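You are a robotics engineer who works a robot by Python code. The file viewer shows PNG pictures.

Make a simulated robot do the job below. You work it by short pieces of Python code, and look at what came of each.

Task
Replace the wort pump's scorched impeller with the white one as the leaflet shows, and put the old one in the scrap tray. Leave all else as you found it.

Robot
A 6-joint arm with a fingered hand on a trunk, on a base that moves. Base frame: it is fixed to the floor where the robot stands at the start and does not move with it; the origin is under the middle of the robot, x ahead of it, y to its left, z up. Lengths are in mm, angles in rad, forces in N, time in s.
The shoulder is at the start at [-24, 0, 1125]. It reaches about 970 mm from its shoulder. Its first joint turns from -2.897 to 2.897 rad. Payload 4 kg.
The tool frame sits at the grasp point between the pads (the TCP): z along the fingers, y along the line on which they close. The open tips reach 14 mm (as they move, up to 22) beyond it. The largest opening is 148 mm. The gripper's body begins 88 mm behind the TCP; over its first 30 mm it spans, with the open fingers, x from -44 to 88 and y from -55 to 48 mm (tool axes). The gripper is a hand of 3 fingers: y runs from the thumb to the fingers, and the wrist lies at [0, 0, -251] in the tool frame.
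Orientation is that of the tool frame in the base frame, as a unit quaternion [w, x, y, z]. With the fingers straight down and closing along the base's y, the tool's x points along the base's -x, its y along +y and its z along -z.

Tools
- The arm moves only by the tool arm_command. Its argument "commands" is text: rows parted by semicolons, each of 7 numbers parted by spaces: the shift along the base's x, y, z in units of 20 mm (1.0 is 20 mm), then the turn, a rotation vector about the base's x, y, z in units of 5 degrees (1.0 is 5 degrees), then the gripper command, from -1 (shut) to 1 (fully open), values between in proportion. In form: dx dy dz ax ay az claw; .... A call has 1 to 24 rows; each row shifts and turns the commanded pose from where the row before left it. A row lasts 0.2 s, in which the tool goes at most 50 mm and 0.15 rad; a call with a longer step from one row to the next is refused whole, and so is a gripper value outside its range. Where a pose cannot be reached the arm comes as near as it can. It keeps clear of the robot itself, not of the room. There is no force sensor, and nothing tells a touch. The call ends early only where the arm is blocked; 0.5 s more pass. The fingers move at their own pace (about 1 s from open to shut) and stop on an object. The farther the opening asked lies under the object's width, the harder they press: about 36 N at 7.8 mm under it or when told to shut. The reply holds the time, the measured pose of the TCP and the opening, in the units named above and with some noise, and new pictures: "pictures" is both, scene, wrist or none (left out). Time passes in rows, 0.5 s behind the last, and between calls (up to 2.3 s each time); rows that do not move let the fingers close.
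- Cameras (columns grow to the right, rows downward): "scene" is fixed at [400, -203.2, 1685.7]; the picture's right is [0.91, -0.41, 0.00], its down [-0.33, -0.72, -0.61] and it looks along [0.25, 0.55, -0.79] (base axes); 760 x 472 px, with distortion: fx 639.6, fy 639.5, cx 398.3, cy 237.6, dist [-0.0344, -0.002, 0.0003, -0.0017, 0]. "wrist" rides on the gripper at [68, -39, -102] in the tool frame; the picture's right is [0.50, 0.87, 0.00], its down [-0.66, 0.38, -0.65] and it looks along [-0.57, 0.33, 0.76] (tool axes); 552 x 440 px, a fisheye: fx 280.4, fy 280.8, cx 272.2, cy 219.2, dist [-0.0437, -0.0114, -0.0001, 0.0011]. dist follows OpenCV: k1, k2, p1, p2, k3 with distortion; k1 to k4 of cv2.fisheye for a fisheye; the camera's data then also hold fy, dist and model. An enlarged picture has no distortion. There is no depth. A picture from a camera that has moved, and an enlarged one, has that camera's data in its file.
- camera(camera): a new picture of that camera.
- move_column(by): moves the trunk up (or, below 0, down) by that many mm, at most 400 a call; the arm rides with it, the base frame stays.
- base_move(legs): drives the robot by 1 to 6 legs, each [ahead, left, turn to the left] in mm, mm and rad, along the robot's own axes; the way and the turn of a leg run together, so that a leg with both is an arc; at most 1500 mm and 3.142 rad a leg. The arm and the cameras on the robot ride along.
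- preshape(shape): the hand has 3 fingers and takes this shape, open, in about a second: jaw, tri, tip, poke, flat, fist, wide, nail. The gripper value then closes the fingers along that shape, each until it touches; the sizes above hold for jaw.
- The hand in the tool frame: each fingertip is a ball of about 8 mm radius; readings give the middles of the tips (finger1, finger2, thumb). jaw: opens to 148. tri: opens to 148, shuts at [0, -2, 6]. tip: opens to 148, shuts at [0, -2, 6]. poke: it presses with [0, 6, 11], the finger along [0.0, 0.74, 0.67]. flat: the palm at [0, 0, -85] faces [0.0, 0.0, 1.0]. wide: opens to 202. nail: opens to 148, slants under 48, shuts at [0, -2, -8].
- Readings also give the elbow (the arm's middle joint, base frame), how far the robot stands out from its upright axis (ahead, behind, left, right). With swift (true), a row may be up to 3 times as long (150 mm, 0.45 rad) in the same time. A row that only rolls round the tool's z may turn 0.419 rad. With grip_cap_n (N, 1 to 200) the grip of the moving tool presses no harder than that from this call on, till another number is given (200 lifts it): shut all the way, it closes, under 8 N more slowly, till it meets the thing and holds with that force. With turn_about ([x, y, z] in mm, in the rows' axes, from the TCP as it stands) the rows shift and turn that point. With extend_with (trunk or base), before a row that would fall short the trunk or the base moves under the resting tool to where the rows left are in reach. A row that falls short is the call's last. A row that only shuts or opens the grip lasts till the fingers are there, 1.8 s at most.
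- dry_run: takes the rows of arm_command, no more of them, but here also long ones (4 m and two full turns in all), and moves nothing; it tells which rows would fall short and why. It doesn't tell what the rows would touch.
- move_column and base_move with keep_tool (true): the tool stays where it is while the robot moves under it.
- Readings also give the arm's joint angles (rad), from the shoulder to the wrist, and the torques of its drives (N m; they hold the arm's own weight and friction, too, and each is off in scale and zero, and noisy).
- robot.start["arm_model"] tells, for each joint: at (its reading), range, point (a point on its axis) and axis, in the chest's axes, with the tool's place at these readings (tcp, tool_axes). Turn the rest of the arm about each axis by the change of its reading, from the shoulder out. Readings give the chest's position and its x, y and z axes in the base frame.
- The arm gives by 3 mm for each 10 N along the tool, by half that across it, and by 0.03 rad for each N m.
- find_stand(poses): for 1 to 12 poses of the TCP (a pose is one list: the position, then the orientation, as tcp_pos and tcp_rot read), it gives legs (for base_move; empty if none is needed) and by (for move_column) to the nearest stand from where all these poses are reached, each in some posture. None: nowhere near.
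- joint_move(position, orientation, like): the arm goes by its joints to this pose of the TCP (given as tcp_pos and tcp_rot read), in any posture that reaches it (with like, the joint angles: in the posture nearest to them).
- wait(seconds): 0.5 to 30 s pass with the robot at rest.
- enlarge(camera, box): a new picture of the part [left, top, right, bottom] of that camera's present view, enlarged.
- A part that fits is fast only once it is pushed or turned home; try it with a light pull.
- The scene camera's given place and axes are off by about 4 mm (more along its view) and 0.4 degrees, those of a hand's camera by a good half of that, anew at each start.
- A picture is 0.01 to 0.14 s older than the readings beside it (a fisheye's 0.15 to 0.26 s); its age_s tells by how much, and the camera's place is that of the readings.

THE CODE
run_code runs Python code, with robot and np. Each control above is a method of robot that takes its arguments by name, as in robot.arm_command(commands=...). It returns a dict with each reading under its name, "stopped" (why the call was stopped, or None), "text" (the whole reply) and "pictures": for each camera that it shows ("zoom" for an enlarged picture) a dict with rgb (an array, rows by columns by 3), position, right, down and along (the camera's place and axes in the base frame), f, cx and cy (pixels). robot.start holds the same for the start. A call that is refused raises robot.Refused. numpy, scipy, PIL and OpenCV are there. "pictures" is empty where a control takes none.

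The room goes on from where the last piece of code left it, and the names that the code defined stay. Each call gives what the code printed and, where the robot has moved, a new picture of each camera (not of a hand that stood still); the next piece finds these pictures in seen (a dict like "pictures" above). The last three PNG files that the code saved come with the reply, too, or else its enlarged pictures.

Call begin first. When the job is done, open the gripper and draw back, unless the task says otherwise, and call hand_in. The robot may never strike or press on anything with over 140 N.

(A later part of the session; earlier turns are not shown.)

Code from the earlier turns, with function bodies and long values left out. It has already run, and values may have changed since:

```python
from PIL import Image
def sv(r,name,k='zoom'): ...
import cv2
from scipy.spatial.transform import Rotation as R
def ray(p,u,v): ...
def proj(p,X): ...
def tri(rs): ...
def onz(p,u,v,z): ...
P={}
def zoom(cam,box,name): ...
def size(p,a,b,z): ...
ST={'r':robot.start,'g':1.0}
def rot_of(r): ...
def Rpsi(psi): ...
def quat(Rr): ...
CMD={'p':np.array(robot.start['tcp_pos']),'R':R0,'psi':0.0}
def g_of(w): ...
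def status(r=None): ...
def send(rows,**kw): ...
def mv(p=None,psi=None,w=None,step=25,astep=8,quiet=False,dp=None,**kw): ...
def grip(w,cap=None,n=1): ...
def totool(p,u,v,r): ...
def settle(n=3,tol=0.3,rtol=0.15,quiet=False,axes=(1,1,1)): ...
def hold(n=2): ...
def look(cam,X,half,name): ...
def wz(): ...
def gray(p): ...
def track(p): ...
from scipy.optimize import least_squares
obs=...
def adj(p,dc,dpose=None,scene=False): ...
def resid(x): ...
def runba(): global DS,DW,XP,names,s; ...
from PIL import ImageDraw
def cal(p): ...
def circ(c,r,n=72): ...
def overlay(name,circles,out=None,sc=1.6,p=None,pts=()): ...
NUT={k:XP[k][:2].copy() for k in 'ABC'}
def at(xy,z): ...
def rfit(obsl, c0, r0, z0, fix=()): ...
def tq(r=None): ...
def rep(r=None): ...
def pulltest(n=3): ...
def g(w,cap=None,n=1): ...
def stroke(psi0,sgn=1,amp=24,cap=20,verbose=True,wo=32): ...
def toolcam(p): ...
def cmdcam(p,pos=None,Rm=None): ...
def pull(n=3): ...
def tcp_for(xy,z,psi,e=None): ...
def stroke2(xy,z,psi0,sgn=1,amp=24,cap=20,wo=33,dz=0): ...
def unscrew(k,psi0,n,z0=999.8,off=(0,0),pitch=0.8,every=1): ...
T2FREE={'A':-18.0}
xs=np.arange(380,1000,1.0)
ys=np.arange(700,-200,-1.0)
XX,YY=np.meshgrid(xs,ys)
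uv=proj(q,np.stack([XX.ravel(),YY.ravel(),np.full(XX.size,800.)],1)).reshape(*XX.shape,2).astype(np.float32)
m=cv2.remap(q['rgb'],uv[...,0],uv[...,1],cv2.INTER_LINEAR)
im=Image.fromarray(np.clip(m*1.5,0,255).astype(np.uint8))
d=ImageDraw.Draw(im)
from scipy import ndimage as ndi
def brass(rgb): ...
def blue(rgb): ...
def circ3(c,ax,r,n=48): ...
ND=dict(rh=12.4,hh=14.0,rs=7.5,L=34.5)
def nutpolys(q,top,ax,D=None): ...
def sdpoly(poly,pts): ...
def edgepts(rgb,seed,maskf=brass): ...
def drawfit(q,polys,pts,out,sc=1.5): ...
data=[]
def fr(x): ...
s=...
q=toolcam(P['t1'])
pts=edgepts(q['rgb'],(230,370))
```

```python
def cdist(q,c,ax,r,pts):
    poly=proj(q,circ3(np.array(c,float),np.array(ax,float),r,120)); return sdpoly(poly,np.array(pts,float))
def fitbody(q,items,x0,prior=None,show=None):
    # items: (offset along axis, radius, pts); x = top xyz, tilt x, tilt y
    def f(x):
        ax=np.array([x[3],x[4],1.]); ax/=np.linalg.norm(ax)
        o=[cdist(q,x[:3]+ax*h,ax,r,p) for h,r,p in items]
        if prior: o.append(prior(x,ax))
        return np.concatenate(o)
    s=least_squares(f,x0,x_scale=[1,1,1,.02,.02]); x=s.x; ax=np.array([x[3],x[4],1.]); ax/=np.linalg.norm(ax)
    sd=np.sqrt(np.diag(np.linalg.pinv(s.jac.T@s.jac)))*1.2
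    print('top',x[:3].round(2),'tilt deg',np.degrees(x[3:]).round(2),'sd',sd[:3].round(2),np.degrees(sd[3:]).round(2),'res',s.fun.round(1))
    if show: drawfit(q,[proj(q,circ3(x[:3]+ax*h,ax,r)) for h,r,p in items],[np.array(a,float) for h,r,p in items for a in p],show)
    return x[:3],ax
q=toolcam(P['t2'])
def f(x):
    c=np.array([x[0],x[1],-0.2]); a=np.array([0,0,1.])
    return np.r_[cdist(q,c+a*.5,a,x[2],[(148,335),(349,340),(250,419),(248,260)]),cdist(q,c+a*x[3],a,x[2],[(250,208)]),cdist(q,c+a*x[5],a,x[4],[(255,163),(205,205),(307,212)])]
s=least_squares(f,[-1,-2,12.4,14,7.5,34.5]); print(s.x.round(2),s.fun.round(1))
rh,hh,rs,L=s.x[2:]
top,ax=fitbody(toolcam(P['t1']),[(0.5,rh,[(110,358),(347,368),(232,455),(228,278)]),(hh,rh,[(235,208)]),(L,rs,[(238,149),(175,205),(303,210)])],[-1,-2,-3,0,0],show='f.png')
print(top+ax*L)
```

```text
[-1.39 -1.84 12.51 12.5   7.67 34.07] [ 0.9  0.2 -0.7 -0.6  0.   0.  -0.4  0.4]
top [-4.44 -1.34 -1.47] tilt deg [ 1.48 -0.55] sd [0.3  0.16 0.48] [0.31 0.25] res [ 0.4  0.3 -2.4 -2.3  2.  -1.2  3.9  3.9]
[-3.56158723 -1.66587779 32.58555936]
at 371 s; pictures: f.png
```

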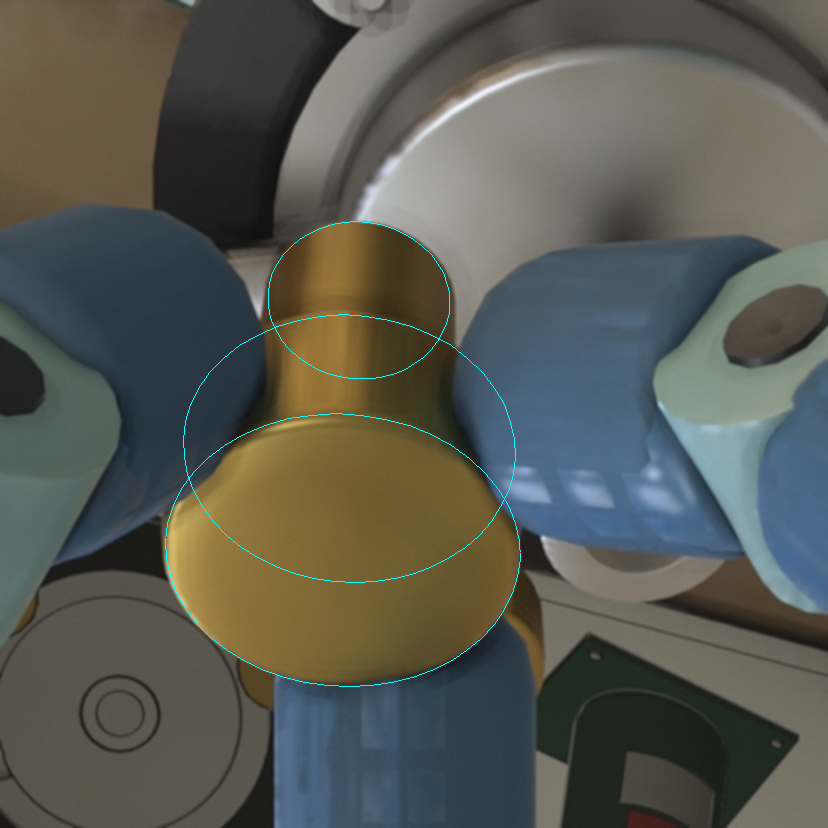

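```python
def fz(t1,t0):
    p=CMD['p']; rad=np.hypot(p[0]-150,p[1]-48); el=np.array(ST['r']['elbow']); l4=np.hypot(*(p[:2]-el[:2]))
    a=np.array([rad,l4])/1000; b=np.array([t1[1]-t0[1],t1[3]-t0[3]])
    return float(a@b/(a@a))
def descend(zmin,step=1.0,thr=3.0,verbose=True):
    mv(dp=[0,0,-step],quiet=True); t0=np.mean([tq(hold(1)) for i in range(3)],0); log=[]
    while CMD['p'][2]>zmin+1e-6:
        mv(dp=[0,0,-min(step,CMD['p'][2]-zmin)],quiet=True); t1=(tq()+tq(hold(1)))/2; F=fz(t1,t0)
        log.append((round(CMD['p'][2],1),round(F,1)))
        if F>thr:
            if verbose: print('contact',log)
            return True
    if verbose: print('no contact',log)
    return False
PARK={'A':np.array([535,425.]),'B':np.array([590,385.]),'C':np.array([545,345.])}
mv([540,300,1077],step=30); mv(at(PARK['A'],1000),step=30); mv(at(PARK['A'],860),step=25); mv(at(PARK['A'],842),step=6); hold(1)
look('scene',at(PARK['A'],820),40,'t2')
descend(826); rep()
look('scene',at(PARK['A'],820),40,'t3'); look('wrist',CMD['p']-[0,0,15],60,'t1')
```

```text
t 373.1 pos [539.1, 299.9, 1075.2] dpos [-0.9 -0.1 -1.8] psi 7.3 drot [ 0.22  0.13 -0.08] w 22.3 stop None
t 374.6 pos [532.7, 425.9, 998.4] dpos [-2.3  0.9 -1.6] psi 7.3 drot [ 0.22  0.13 -0.08] w 22.2 stop None
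t 376.3 pos [532.0, 423.7, 860.2] dpos [-3.  -1.3  0.2] psi 7.3 drot [ 0.34  0.14 -0.08] w 22.2 stop None
t 377.4 pos [532.7, 423.9, 842.1] dpos [-2.3 -1.1  0.1] psi 7.3 drot [ 0.34  0.14 -0.08] w 22.2 stop None
contact [(np.float64(840.0), 0.7), (np.float64(839.0), -0.1), (np.float64(838.0), 0.9), (np.float64(837.0), 0.2), (np.float64(836.0), 0.4), (np.float64(835.0), -0.0), (np.float64(834.0), -0.1), (np.float64(833.0), 1.9), (np.float64(832.0), 3.7)]
[535. 425. 832.] 7.3 d [-1.  -0.3  0. ] rz -0.08 w 21.9 tq [-0.63, -20.4, 0.12, -4.71, -0.33, -0.02, 0.08]
at 393 s; pictures: scene, wrist, t2.png, t3.png, t1.png
```

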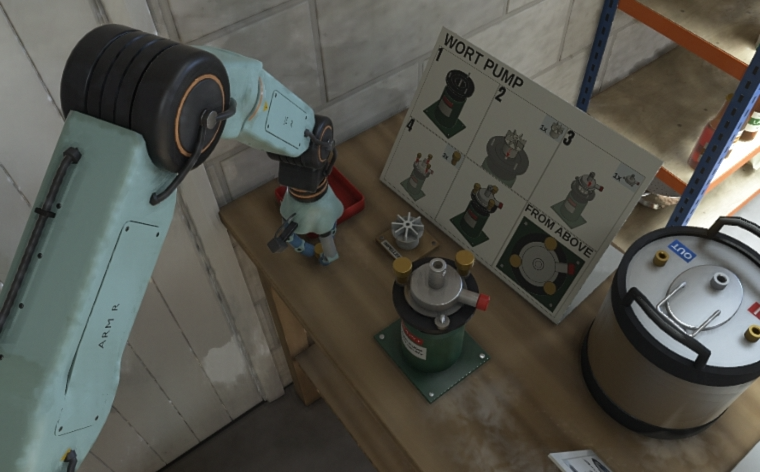

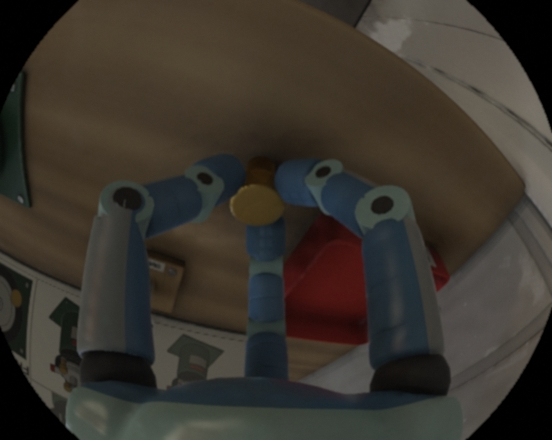

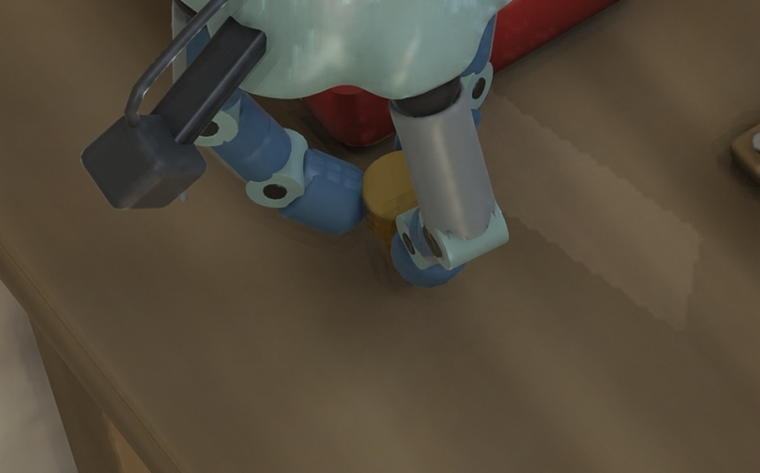

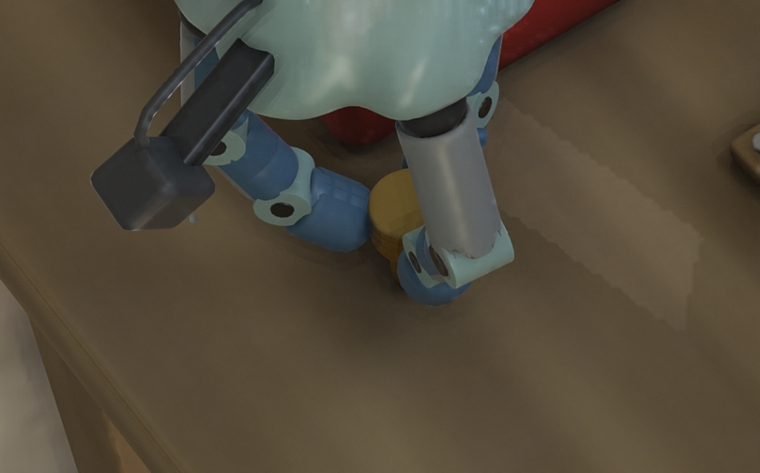

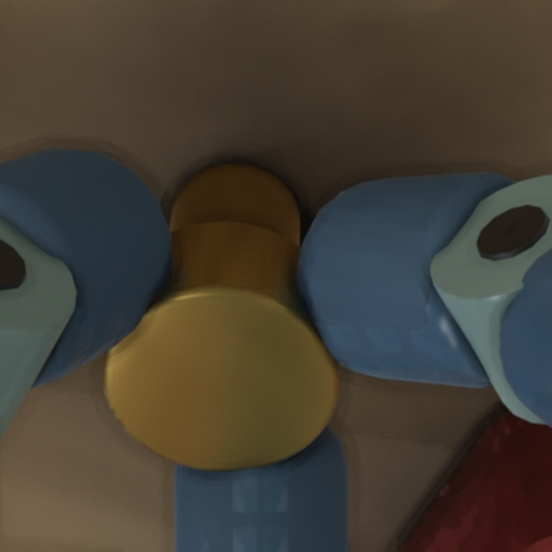

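```python
mv(dp=[0,0,0.7],quiet=True); g(0,cap=4); hold(3); rep(); print(ST['r']['fingertips'])
g(42); hold(3); rep()
look('wrist',CMD['p']-[0,0,15],60,'t1')
mv(dp=[0,0,30],step=8); mv(dp=[0,0,60],step=20); hold(1)
look('scene',at(PARK['A'],820),40,'t3')
```

```text
[535.  425.  832.7] 7.3 d [-1.1 -0.4 -0.2] rz -0.08 w 21.6 tq [-1.41, -21.54, 0.02, -4.93, -0.11, 0.01, 0.0]
[[12.1, 6.4, 5.2], [-17.4, 9.1, 6.1], [0.1, -21.0, 5.9]]
[535.  425.  832.7] 7.3 d [-1.  -0.3 -0.7] rz -0.08 w 41.6 tq [-1.37, -22.27, 0.13, -5.03, -0.09, 0.13, 0.0]
t 399.1 pos [535.2, 423.0, 862.1] dpos [ 0.2 -2.  -0.6] psi 7.3 drot [ 0.34  0.14 -0.08] w 41.6 stop None
t 400.1 pos [532.2, 425.0, 921.7] dpos [-2.8  0.  -1. ] psi 7.3 drot [0.34 0.14 0.04] w 41.6 stop None
at 400 s; pictures: scene, wrist, t1.png, t3.png
```

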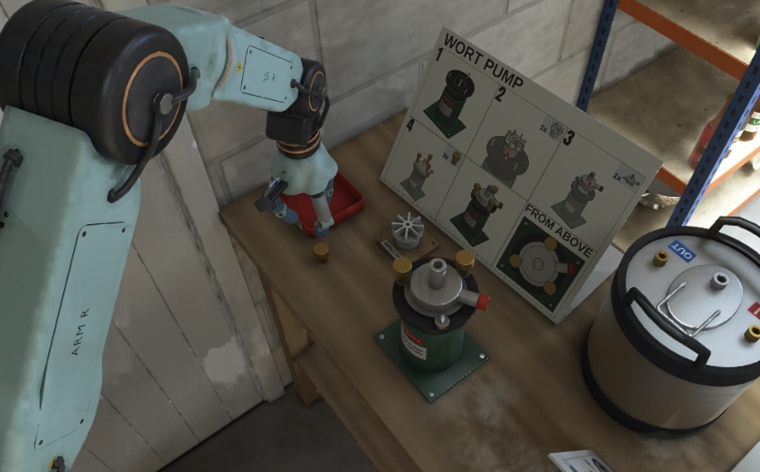

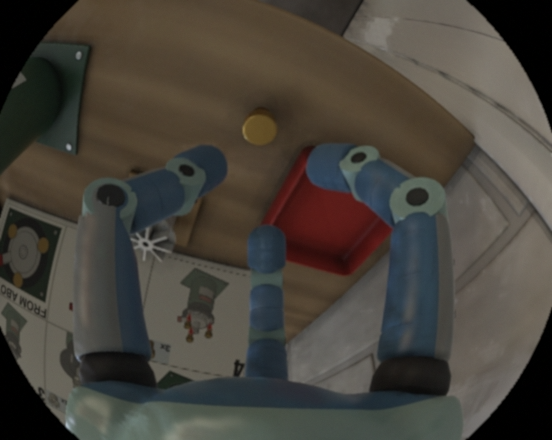

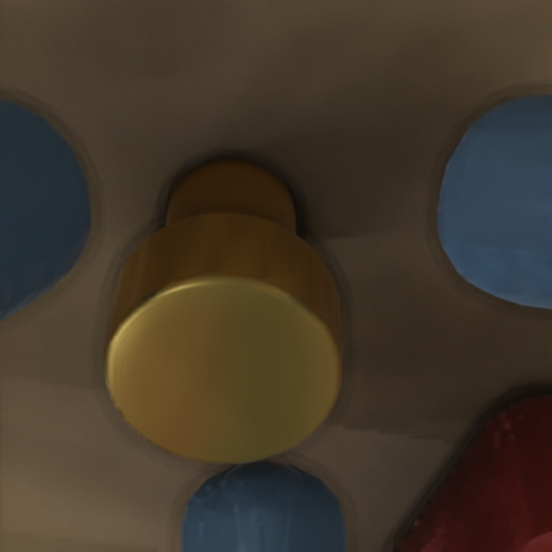

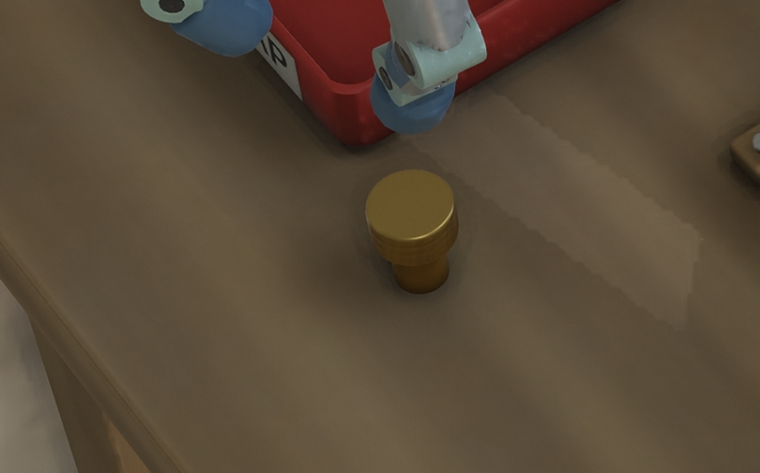

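```python
P['parkA']=P['t3']
CMD['p']=CMD['p']+np.array([-1.2,-0.3,0])
mv(dp=[0,0,140],step=30); mv(at(NUT['B'],1062),psi=-16.6,step=30); g(36)
mv(tcp_for(NUT['B'],1020,-16.6),step=12); hold(1)
mv(tcp_for(NUT['B'],999.8,-16.6),step=6); hold(1); rep()
look('wrist',at(NUT['B'],985),70,'t1')
T2FREE['B']=tq()[1]
unscrew('B',-16.6,6,every=0)
hold(1); look('wrist',at(NUT['B'],985),70,'t2'); look('scene',at(NUT['B'],990),40,'t3')
```

```text
t 401.9 pos [533.4, 425.5, 1065.1] dpos [-0.4  0.8  2.4] psi 7.3 drot [0.34 0.02 0.04] w 41.6 stop None
t 403.7 pos [597.8, 230.9, 1062.2] dpos [-0.6 -2.6  0.2] psi -16.6 drot [ 0.32 -0.16  0.16] w 41.6 stop None
t 405.8 pos [597.6, 235.4, 1019.3] dpos [-0.4 -0.3 -0.7] psi -16.6 drot [ 0.23 -0.03 -0.2 ] w 35.2 stop None
t 407.1 pos [599.0, 235.3, 998.9] dpos [ 1.  -0.4 -0.9] psi -16.6 drot [ 0.23 -0.03 -0.2 ] w 35.2 stop None
[598.  235.7 999.8] -16.6 d [ 0.8 -0.4 -0.7] rz -0.2 w 35.2 tq [-0.26, -18.22, 0.29, -5.74, -0.03, 0.03, -0.02]
B 48 d [-2.5 -0.8 -1.2] ta [-0.38 -0.14] t [-19.49  -9.    -0.22  -1.14   0.05]
B 96 d [-0.9  0.7 -0.2] ta [-0.26  0.54] t [-18.    -6.78  -0.55  -0.58   0.02]
B 144 d [-1.9 -0.6 -1.2] ta [-0.24  0.04] t [-19.46  -9.32   0.07  -0.85  -0.08]
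B 192 d [-1.5  0.7 -1.1] ta [-0.24  0.1 ] t [-19.93  -9.08  -0.2   -1.01  -0.09]
B 240 d [-0.9 -0.9 -1.9] ta [-0.03  0.38] t [-18.53  -7.22  -0.25  -0.68  -0.02]
B 288 d [-2.9 -1.2 -0.9] ta [-0.27  0.11] t [-19.54  -8.48   0.19  -0.85  -0.04]
at 443 s; pictures: scene, wrist, t1.png, t2.png, t3.png
```

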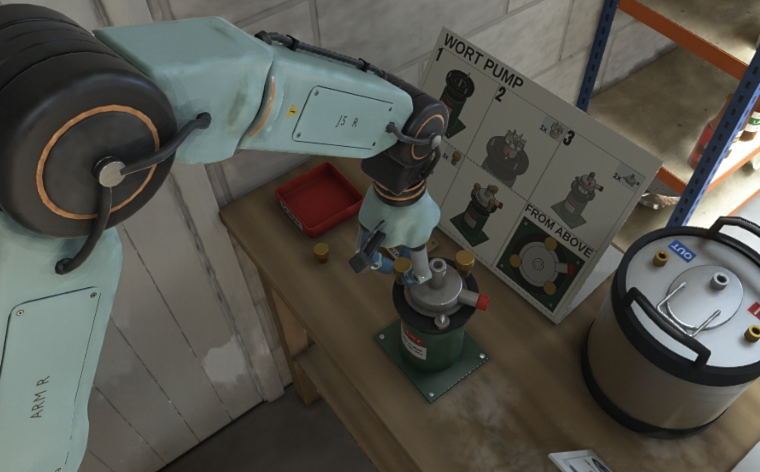

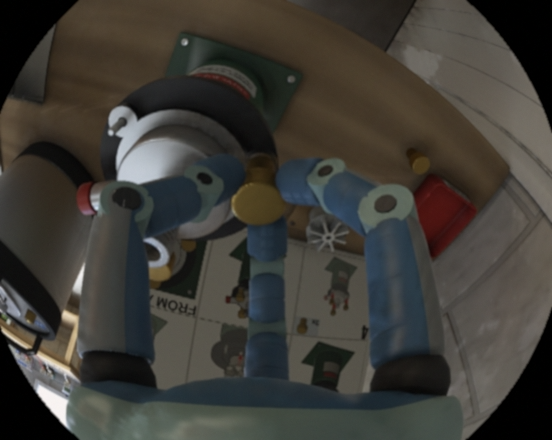

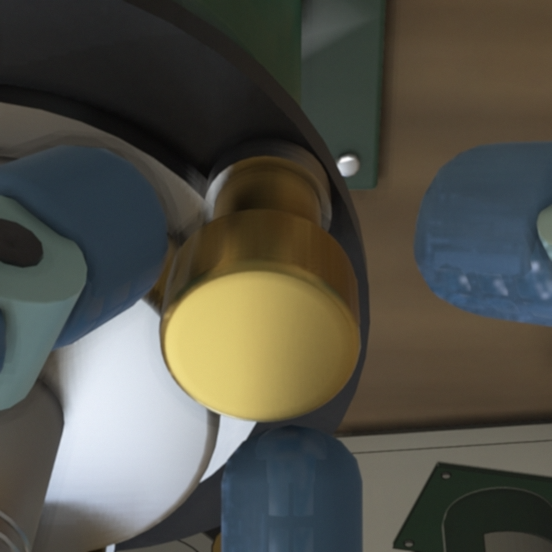

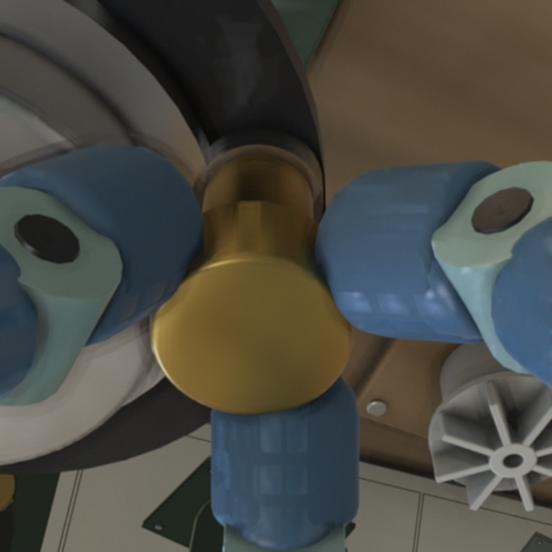

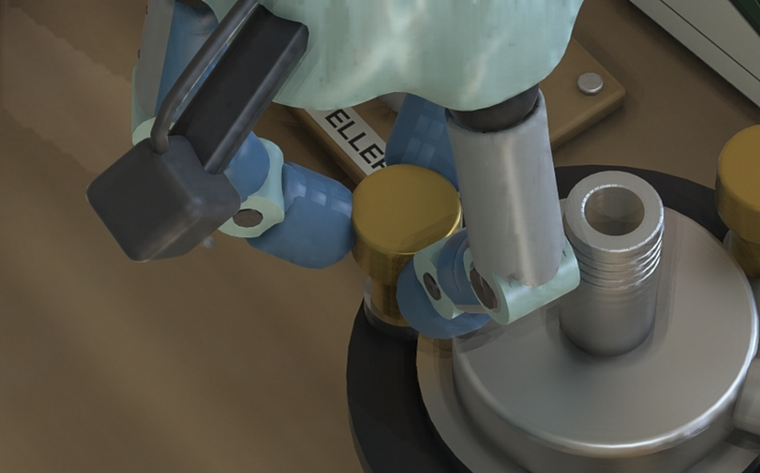

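```python
E=np.zeros(3); OFF=np.array([0.6,-1.2])
unscrew('B',-16.6,14,every=0,off=OFF)
g(34); hold(2); look('wrist',at(NUT['B'],985),70,'t1')
```

```text
B 336 d [-0.4 -0.9 -1.8] ta [-0.01  0.01] t [-21.02  -7.85  -0.07   0.03   0.12]
B 384 d [-0.6 -1.7 -1.5] ta [-0.45  0.38] t [-21.15  -8.16  -0.02  -0.33   0.07]
B 432 d [-0.1 -0.7 -1.7] ta [0.46 0.28] t [-19.03  -7.62  -0.01  -0.03  -0.06]
B 480 d [ 0.4 -1.6 -0.6] ta [-0.14  0.02] t [-19.62  -7.47  -0.16  -0.11   0.04]
B 528 d [ 0.3 -1.4 -1.1] ta [ 0.01 -0.32] t [-17.96  -6.67  -0.09  -0.04   0.01]
B 576 d [-0.2 -1.2 -1.6] ta [-0.09 -0.05] t [-18.45  -7.44  -0.19   0.07   0.05]
B 624 d [-0.8 -1.1 -1.7] ta [-0.21  0.04] t [-17.58  -6.01  -0.07   0.09   0.01]
B 672 d [-1.3  0.3 -2.1] ta [-0.12 -0.06] t [-18.96  -8.17  -0.57  -0.45  -0.05]
B 720 d [-0.7 -1.5 -2.2] ta [ 0.08 -0.01] t [-19.6   -7.25  -0.07   0.04   0.04]
B 768 d [-0.6 -0.3 -3. ] ta [-0.06 -0.04] t [-18.45  -7.82   0.2   -0.65  -0.02]
B 816 d [-0.2 -0.4 -2.7] ta [ 0.21 -0.22] t [-17.43  -6.34  -0.22   0.12   0.03]
B 864 d [-1.1 -0.3 -2.9] ta [-0.07  0.1 ] t [-17.94  -5.89  -0.17  -0.03   0.08]
B 912 d [ 0.1 -1.1 -3.1] ta [-0.04  0.12] t [-21.06  -8.34   0.15  -0.14   0.02]
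B 960 d [ 0.2 -2.2 -0.5] ta [-0.04 -0.13] t [-18.73  -7.7   -0.05  -0.87   0.05]
at 532 s; pictures: scene, wrist, t1.png
```

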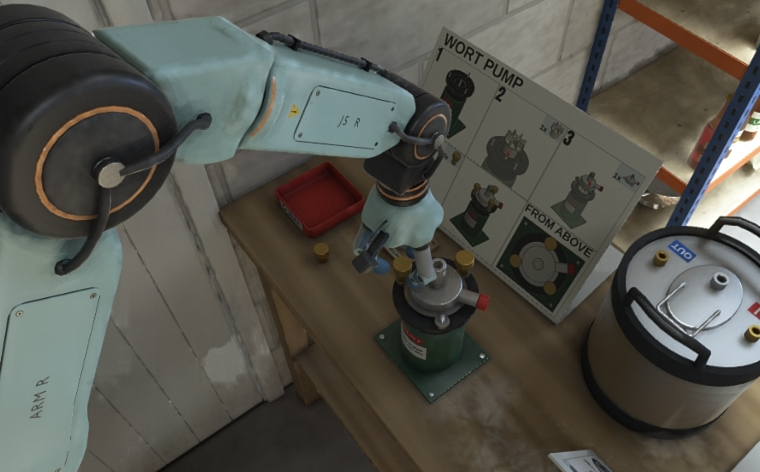

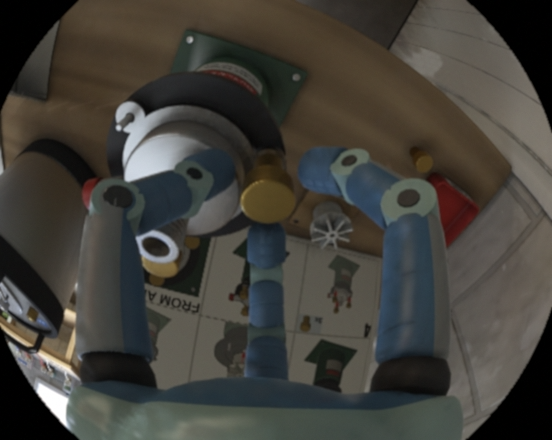

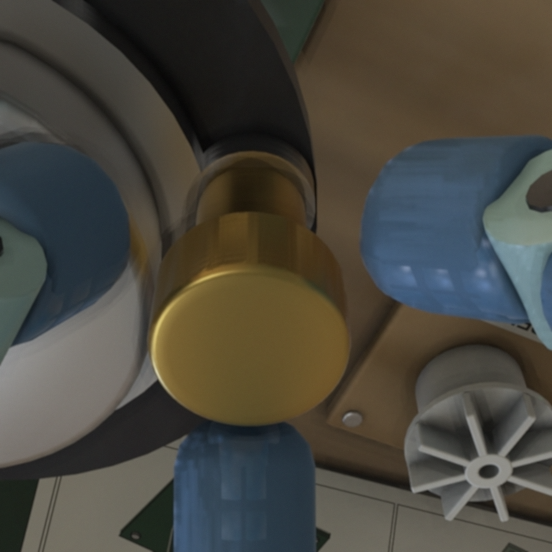

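```python
T2FREE['B']=-17.7
free=unscrew('B',-16.6,13,every=1,off=OFF); print(free)
hold(1); look('wrist',at(NUT['B'],985),70,'t2'); look('scene',at(NUT['B'],990),40,'t3')
```

```text
B 1008 d [-0.2 -0.4 -2.3] ta [-0.06  0.06] t [-17.92  -6.01  -0.15  -0.11   0.  ] | F 12.3 dz 0.8 w 19.8 [-24.1 -10. ]
B 1056 d [-0.8 -2.3 -1.6] ta [-0.13 -0.15] t [-19.19  -7.29  -0.25  -0.28   0.01] | F 9.0 dz -1.3 w 20.5 [-23.5 -10.4]
B 1104 d [-1.3 -1.1 -3.4] ta [-0.17 -0.1 ] t [-19.06  -7.48  -0.05  -0.1    0.  ] | F 7.8 dz 1.5 w 21.9 [-23.7  -9.7]
B 1152 d [-1.1 -0.9 -2.9] ta [-0.16 -0.18] t [-19.17  -7.77  -0.1   -0.15   0.02] | F 11.6 dz 0.3 w 19.7 [-25.  -11.2]
B 1200 d [-0.8 -1.4 -3. ] ta [-0.26 -0.13] t [-19.26  -8.13   0.12  -0.87  -0.03] | F 6.6 dz -0.2 w 21.4 [-22.8 -10.7]
B 1248 d [-1.9 -1.5 -3.3] ta [-0.04  0.22] t [-19.3   -7.47  -0.14  -0.1   -0.02] | F 9.5 dz -0.8 w 20.3 [-23.6  -9.8]
B 1296 d [-0.8  0.  -3.5] ta [-0.05 -0.12] t [-19.92  -7.21   0.    -0.2   -0.07] | F 8.5 dz 0.2 w 21.4 [-23.4  -9.9]
B 1344 d [-1.  -0.6 -3.1] ta [ 0.07 -0.1 ] t [-19.28  -7.37  -0.18  -0.26  -0.05] | F 9.9 dz 0.6 w 21.3 [-24.3 -10.4]
B 1392 d [ 0.5 -1.9 -3.2] ta [0.   0.12] t [-20.13  -7.25  -0.4   -0.33   0.  ] | F 10.1 dz -0.4 w 20.4 [-23.9 -10.2]
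B 1440 d [-1.7  0.2 -4.4] ta [-0.06 -0.05] t [-18.22  -7.79   0.23  -0.42  -0.08] | F 9.6 dz 1.6 w 20.3 [-23.7 -10.3]
B 1488 d [ 0.1 -1.1 -4.2] ta [ 0.08 -0.26] t [-17.32  -6.63   0.02  -0.03   0.03] | F 0.4 dz 4.0 w 21.1 [-17.8  -6.4]
True
at 625 s; pictures: scene, wrist, t2.png, t3.png
```

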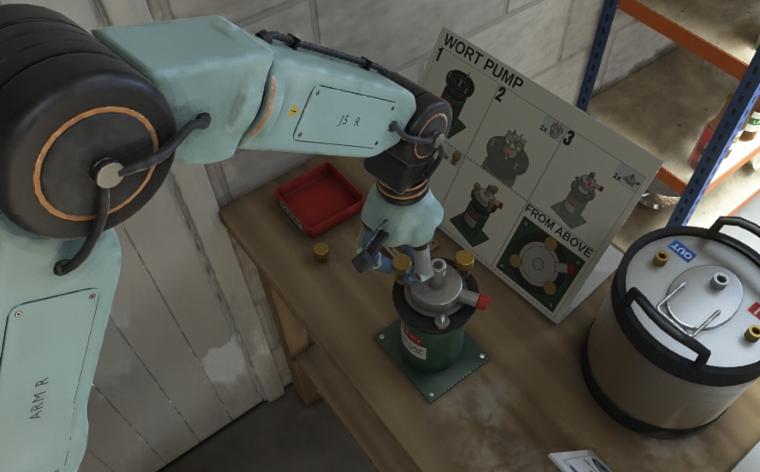

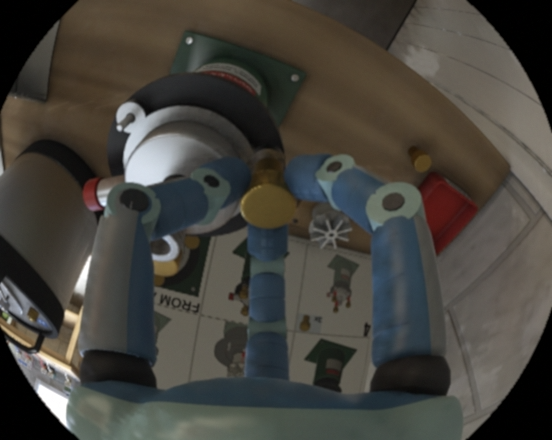

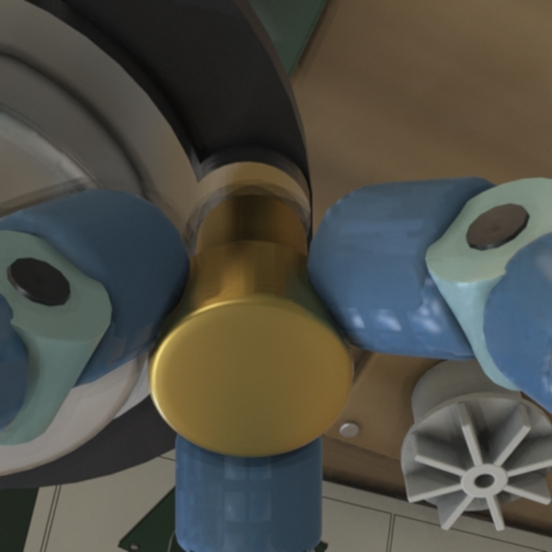

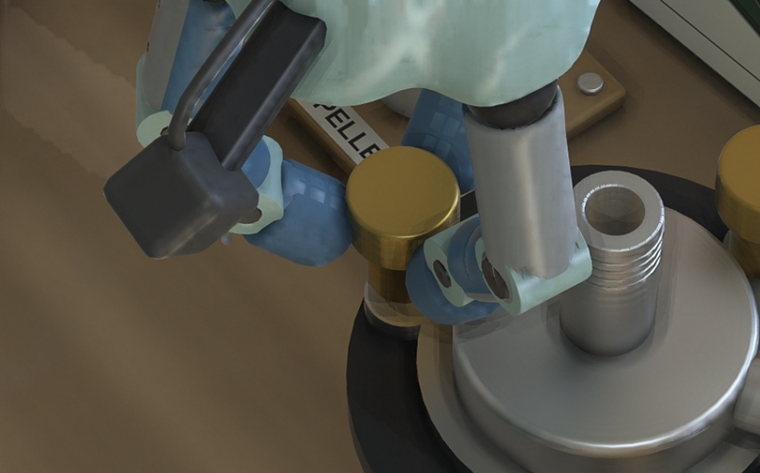

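```python
RES=[]
for i in range(6):
    mv(dp=[0,0,4],step=2,quiet=True); rep()
mv(dp=[0,0,48],step=12); hold(1)
def resync(n=6,apply=True):
    o=[]; 
    for d in ([4,0,0],[-4,4,0],[0,-4,4],[-4,0,-4],[4,-4,0],[0,4,0])[:n]:
        mv(dp=d,quiet=True); o.append(np.array(ST['r']['tcp_pos'])-CMD['p'])
    m=np.mean(o,0); print('resync',m.round(2),np.std(o,0).round(2))
    if apply: CMD['p']=CMD['p']+m
    return m
resync()
for v in (0.002,0.004,0.01):
    n=int(round(0.24/v)); send([[0,0,v,0,0,0,ST['g']]]*n); CMD['p'][2]+=4.8; print(v); resync()
```

```text
[ 599.   232.3 1011. ] 7.4 d [-0.6 -1.4 -5.7] rz -0.06 w 21.1 tq [-0.61, -17.55, -0.01, -6.24, -0.02, 0.19, -0.01]
[ 599.   232.3 1015. ] 7.4 d [-1.7  0.2 -5.3] rz -0.06 w 21.1 tq [-0.57, -17.43, -0.1, -6.28, -0.09, -0.01, -0.03]
[ 599.   232.3 1019. ] 7.4 d [-1.2 -1.5 -4.6] rz -0.06 w 21.1 tq [-0.47, -17.65, -0.01, -6.74, -0.09, 0.11, 0.05]
[ 599.   232.3 1023. ] 7.4 d [-0.5 -0.8 -4.5] rz -0.06 w 21.1 tq [-0.68, -17.27, 0.1, -6.01, -0.03, 0.1, 0.01]
[ 599.   232.3 1027. ] 7.4 d [-0.8 -1.3 -4.6] rz -0.06 w 21.1 tq [-0.69, -17.6, 0.24, -6.74, -0.11, 0.09, 0.03]
[ 599.   232.3 1031. ] 7.4 d [-0.3 -1.1 -5.5] rz -0.06 w 21.1 tq [-0.24, -16.9, 0.03, -6.69, -0.04, 0.11, -0.04]
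t 630.8 pos [597.7, 229.8, 1075.2] dpos [-1.3 -2.5 -3.8] psi 7.4 drot [ 0.12 -0.11 -0.06] w 21.1 stop None
resync [-0.29 -1.15 -4.65] [0.72 0.62 0.57]
0.002
resync [-0.18 -0.75 -5.7 ] [0.7  0.67 0.7 ]
0.004
resync [-0.58  1.17  1.92] [0.9  0.85 0.61]
0.01
resync [ 0.8  -0.72 -0.15] [0.47 0.63 0.61]
at 691 s; pictures: scene, wrist
```

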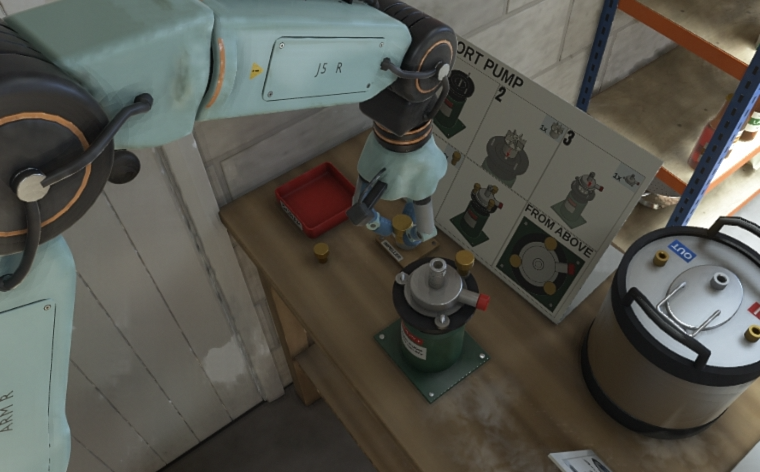

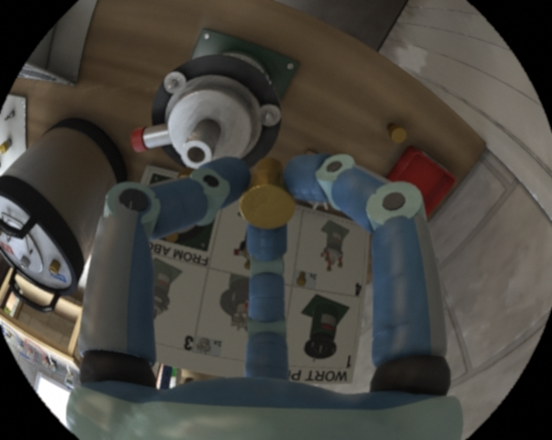

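```python
def mv(p=None,psi=None,w=None,step=25,astep=8,quiet=False,dp=None,**kw):
    if dp is not None: p=CMD['p']+np.array(dp,float)
    p=CMD['p'].copy() if p is None else np.array(p,float)
    dpsi=0 if psi is None else psi-CMD['psi']
    if w is not None: ST['g']=g_of(w)
    d=p-CMD['p']
    n=max(1,int(np.ceil(np.linalg.norm(d)/step-1e-6)),int(np.ceil(abs(dpsi)/astep-1e-6)))
    cum=np.round(np.outer(np.arange(n+1)/n,d),1); dd=np.diff(cum,axis=0)
    rows=[list(x/20)+[0,0,dpsi/n/5,ST['g']] for x in dd]
    r=send(rows,**kw)
    CMD['p']=CMD['p']+cum[-1]; CMD['psi']+=dpsi; CMD['R']=R.from_euler('z',dpsi,degrees=True)*CMD['R']
    RES.append(np.array(r['tcp_pos'])-CMD['p'])
    if not quiet: status(r)
    if r['stopped']: raise RuntimeError('stopped: '+str(r['stopped']))
    return r
def park(k,zc):
    mv(at(PARK[k]+[-20,-40],CMD['p'][2]),step=30,quiet=True); mv(at(PARK[k],1000),step=30,quiet=True); mv(at(PARK[k],860),step=25,quiet=True); mv(at(PARK[k],zc+7),step=6); hold(1)
    ok=descend(zc-6); rep()
    look('wrist',CMD['p']-[0,0,15],60,'t1')
    return ok
def release(k):
    mv(dp=[0,0,0.7],quiet=True); g(0,cap=4); hold(3); g(42); hold(3); rep()
    PK[k]=(CMD['p'].copy(),CMD['R']); look('wrist',CMD['p']-[0,0,15],60,'pk'+k)
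    mv(dp=[0,0,30],step=8,quiet=True); mv(dp=[0,0,60],step=20); hold(1)
    look('scene',at(PARK[k],820),40,'park'+k)
PK={}
if park('B',831): release('B')
```

```text
t 696.6 pos [589.0, 385.4, 837.6] dpos [-1.   0.4 -0.4] psi 7.4 drot [ 0.11  0.01 -0.06] w 21.5 stop None
contact [(np.float64(836.0), 0.1), (np.float64(835.0), -0.1), (np.float64(834.0), -0.5), (np.float64(833.0), -0.3), (np.float64(832.0), -0.5), (np.float64(831.0), 0.3), (np.float64(830.0), -0.7), (np.float64(829.0), -0.1), (np.float64(828.0), 2.6), (np.float64(827.0), 2.3), (np.float64(826.0), 6.8)]
[590. 385. 826.] 7.4 d [-1.3  0.9  2. ] rz -0.06 w 22.0 tq [-1.88, -19.25, 0.19, -4.02, 0.09, -0.42, 0.02]
[590.  385.  826.7] 7.4 d [-0.7  1.6 -0.1] rz -0.06 w 43.5 tq [-1.43, -22.19, 0.38, -4.98, -0.05, 0.09, -0.02]
t 721.6 pos [587.1, 386.7, 917.2] dpos [-2.9  1.8  0.5] psi 7.4 drot [ 0.24 -0.1  -0.06] w 43.5 stop None
at 722 s; pictures: scene, wrist, t1.png, pkB.png, parkB.png
```

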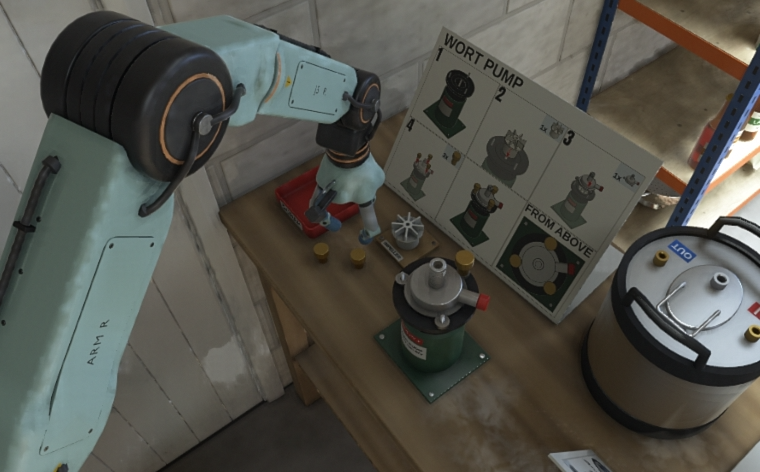

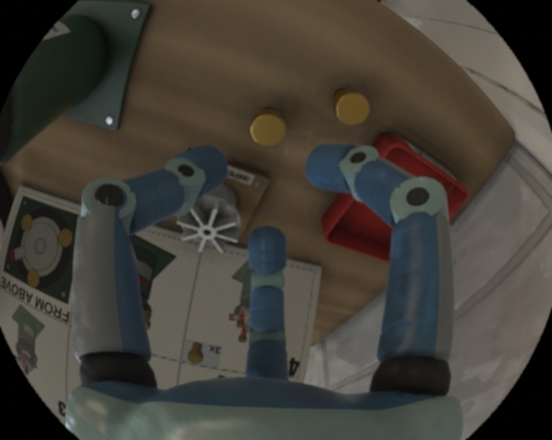

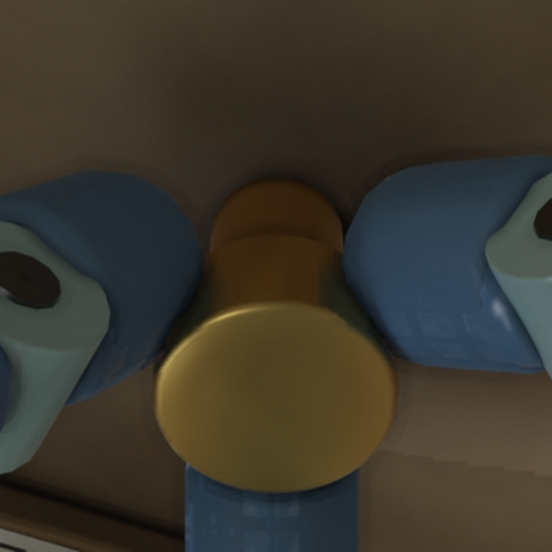

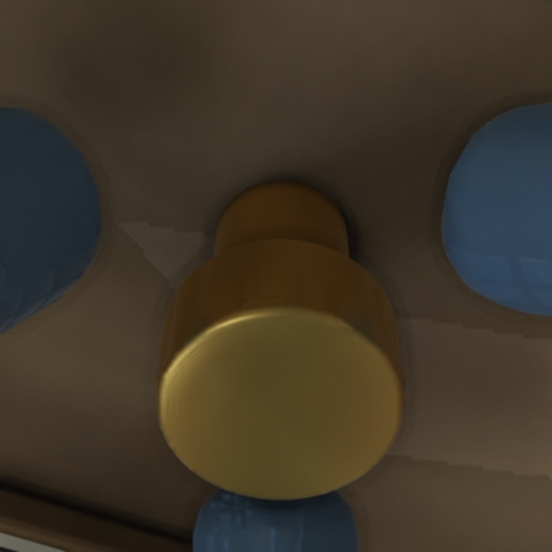

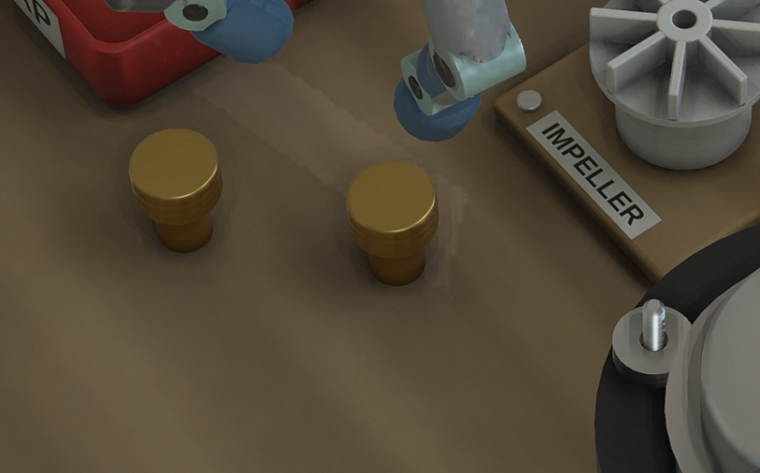

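```python
mv(dp=[0,0,145],step=30,quiet=True); mv(at(NUT['C'],1062),psi=-136.6,step=30); g(36)
resync()
mv(at(NUT['C']+OFF,1020),step=12); hold(1)
mv(at(NUT['C']+OFF,999.8),step=6); hold(1); rep()
look('wrist',at(NUT['C'],985),70,'t1')
T2FREE['C']=tq()[1]
overlay('t1',[([0,0,0.3],12.5),([0,0,12.3],12.5),([0,0,33.9],8)],p=toolcam(P['t1']))
```

```text
t 727.3 pos [678.4, 211.3, 1061.8] dpos [ 0.1  1.6 -0.2] psi -136.6 drot [-0.11 -0.04  0.03] w 43.5 stop None
resync [-1.1   0.85 -0.12] [0.78 1.06 0.34]
t 733.1 pos [680.3, 207.1, 1018.3] dpos [ 1.4 -1.5 -1.7] psi -136.6 drot [-0.15  0.06  0.03] w 35.9 stop None
t 734.5 pos [679.2, 209.3, 999.4] dpos [ 0.3  0.7 -0.4] psi -136.6 drot [-0.15  0.06  0.03] w 35.9 stop None
[678.9 208.6 999.8] -136.6 d [ 0.2  0.7 -0.3] rz 0.03 w 35.9 tq [-0.76, -21.03, -0.01, -6.34, -0.09, 0.03, 0.03]
at 735 s; pictures: scene, wrist, t1.png, t1_o.png
```

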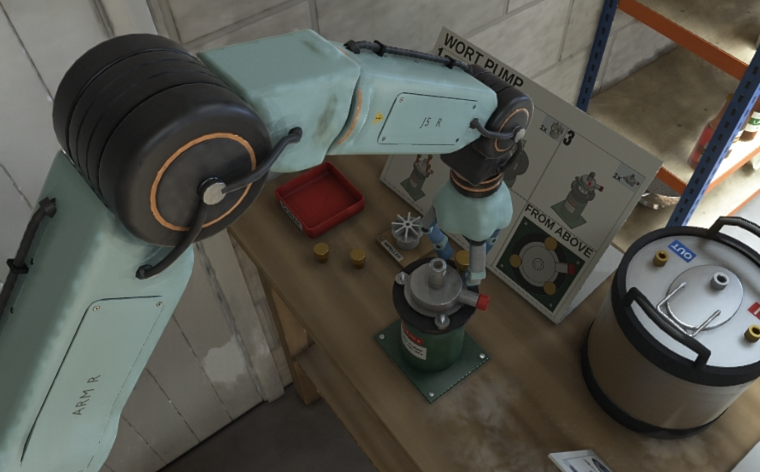

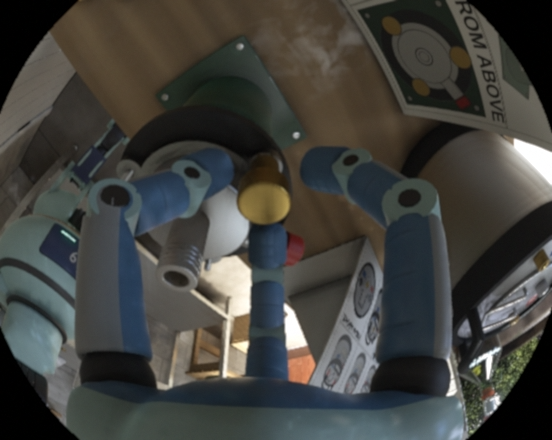

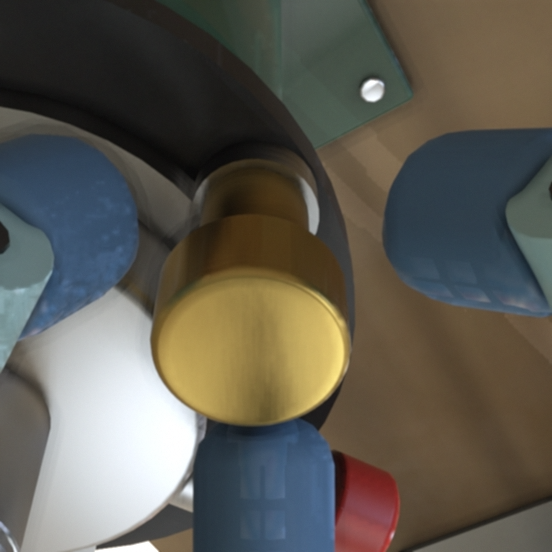

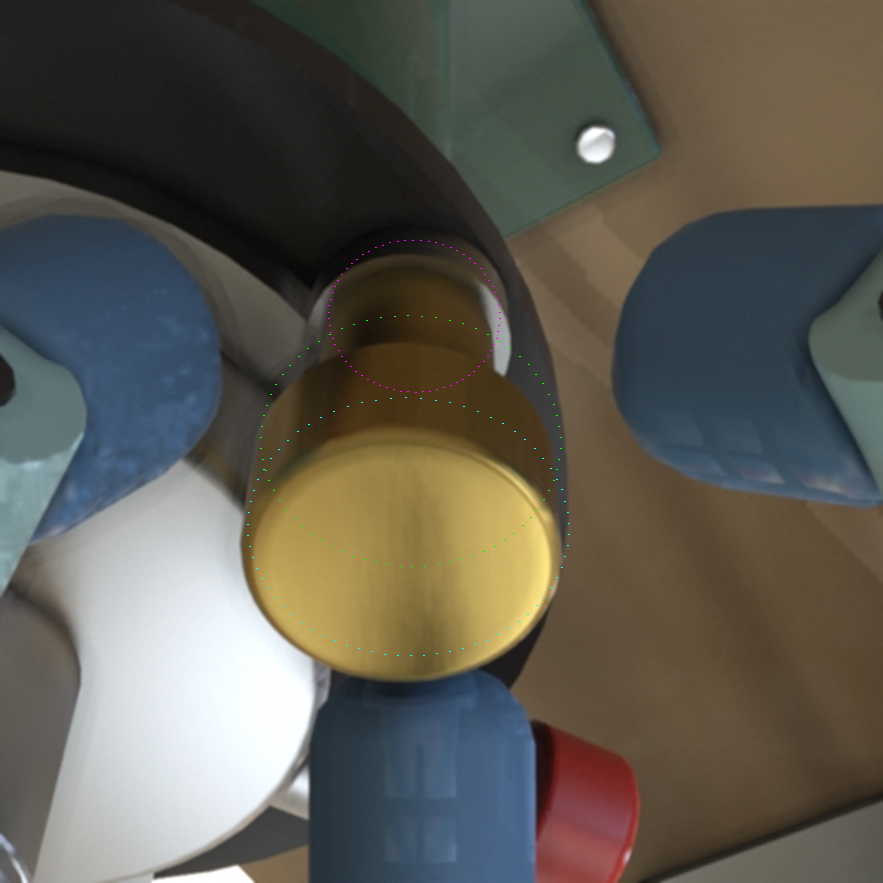

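```python
OFFC=OFF+np.array([-1.0,-1.9])
mv(at(NUT['C']+OFFC,999.8)); hold(1)
look('wrist',at(NUT['C'],985),70,'t1')
overlay('t1',[([0,0,0.3],12.5),([0,0,12.3],12.5),([0,0,33.9],8)],p=toolcam(P['t1']))
unscrew('C',-136.6,14,every=0,off=OFFC)
hold(1); look('scene',at(NUT['C'],990),40,'t3')
```

```text
t 735.3 pos [678.8, 206.6, 999.0] dpos [ 0.9 -0.1 -0.8] psi -136.6 drot [-0.11 -0.04  0.03] w 35.9 stop None
C 48 d [ 0.9  0.4 -1.2] ta [-0.49 -0.14] t [-24.26  -8.31  -0.78  -0.06  -0.04]
C 96 d [ 0.7  0.1 -1. ] ta [-0.14  0.1 ] t [-21.76  -7.31  -0.47   0.54   0.01]
C 144 d [1.  0.8 1.1] ta [-0.41  0.45] t [-20.99  -7.11  -1.14   0.38  -0.02]
C 192 d [1.4 0.3 0.5] ta [-0.35  0.12] t [-21.91  -6.69  -0.48   0.47   0.07]
C 240 d [1.9 0.  0.3] ta [-0.05  0.11] t [-20.85  -5.95  -0.56   0.63  -0.02]
C 288 d [ 2.2 -0.1 -0.3] ta [-0.39  0.08] t [-22.57  -6.76  -0.52   0.24  -0.04]
C 336 d [ 0.8  1.2 -0.8] ta [-0.27  0.  ] t [-20.85  -6.56  -0.52   0.63  -0.04]
C 384 d [ 1.2 -0.2 -0.9] ta [-0.08 -0.21] t [-25.49  -9.42  -0.46   0.13   0.02]
C 432 d [ 0.9  0.7 -1.1] ta [-0.12 -0.09] t [-20.89  -6.45  -0.89   0.     0.09]
C 480 d [ 1.   0.8 -0. ] ta [-0.15 -0.23] t [-20.17  -6.33  -0.17   0.13  -0.01]
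C 528 d [ 0.9  0.2 -0.2] ta [-0.31 -0.14] t [-21.66  -7.11  -0.5    0.42  -0.06]
C 576 d [ 1.6 -0.2  0.8] ta [0.11 0.05] t [-20.76  -6.06  -0.05   0.    -0.01]
C 624 d [ 1.   0.6 -0.8] ta [ 0.05 -0.01] t [-22.26  -5.68  -0.31   0.81  -0.01]
C 672 d [1.7 0.2 0.3] ta [-0.44  0.23] t [-24.16  -7.7   -0.49   0.29  -0.03]
at 823 s; pictures: scene, wrist, t1.png, t1_o.png, t3.png
```

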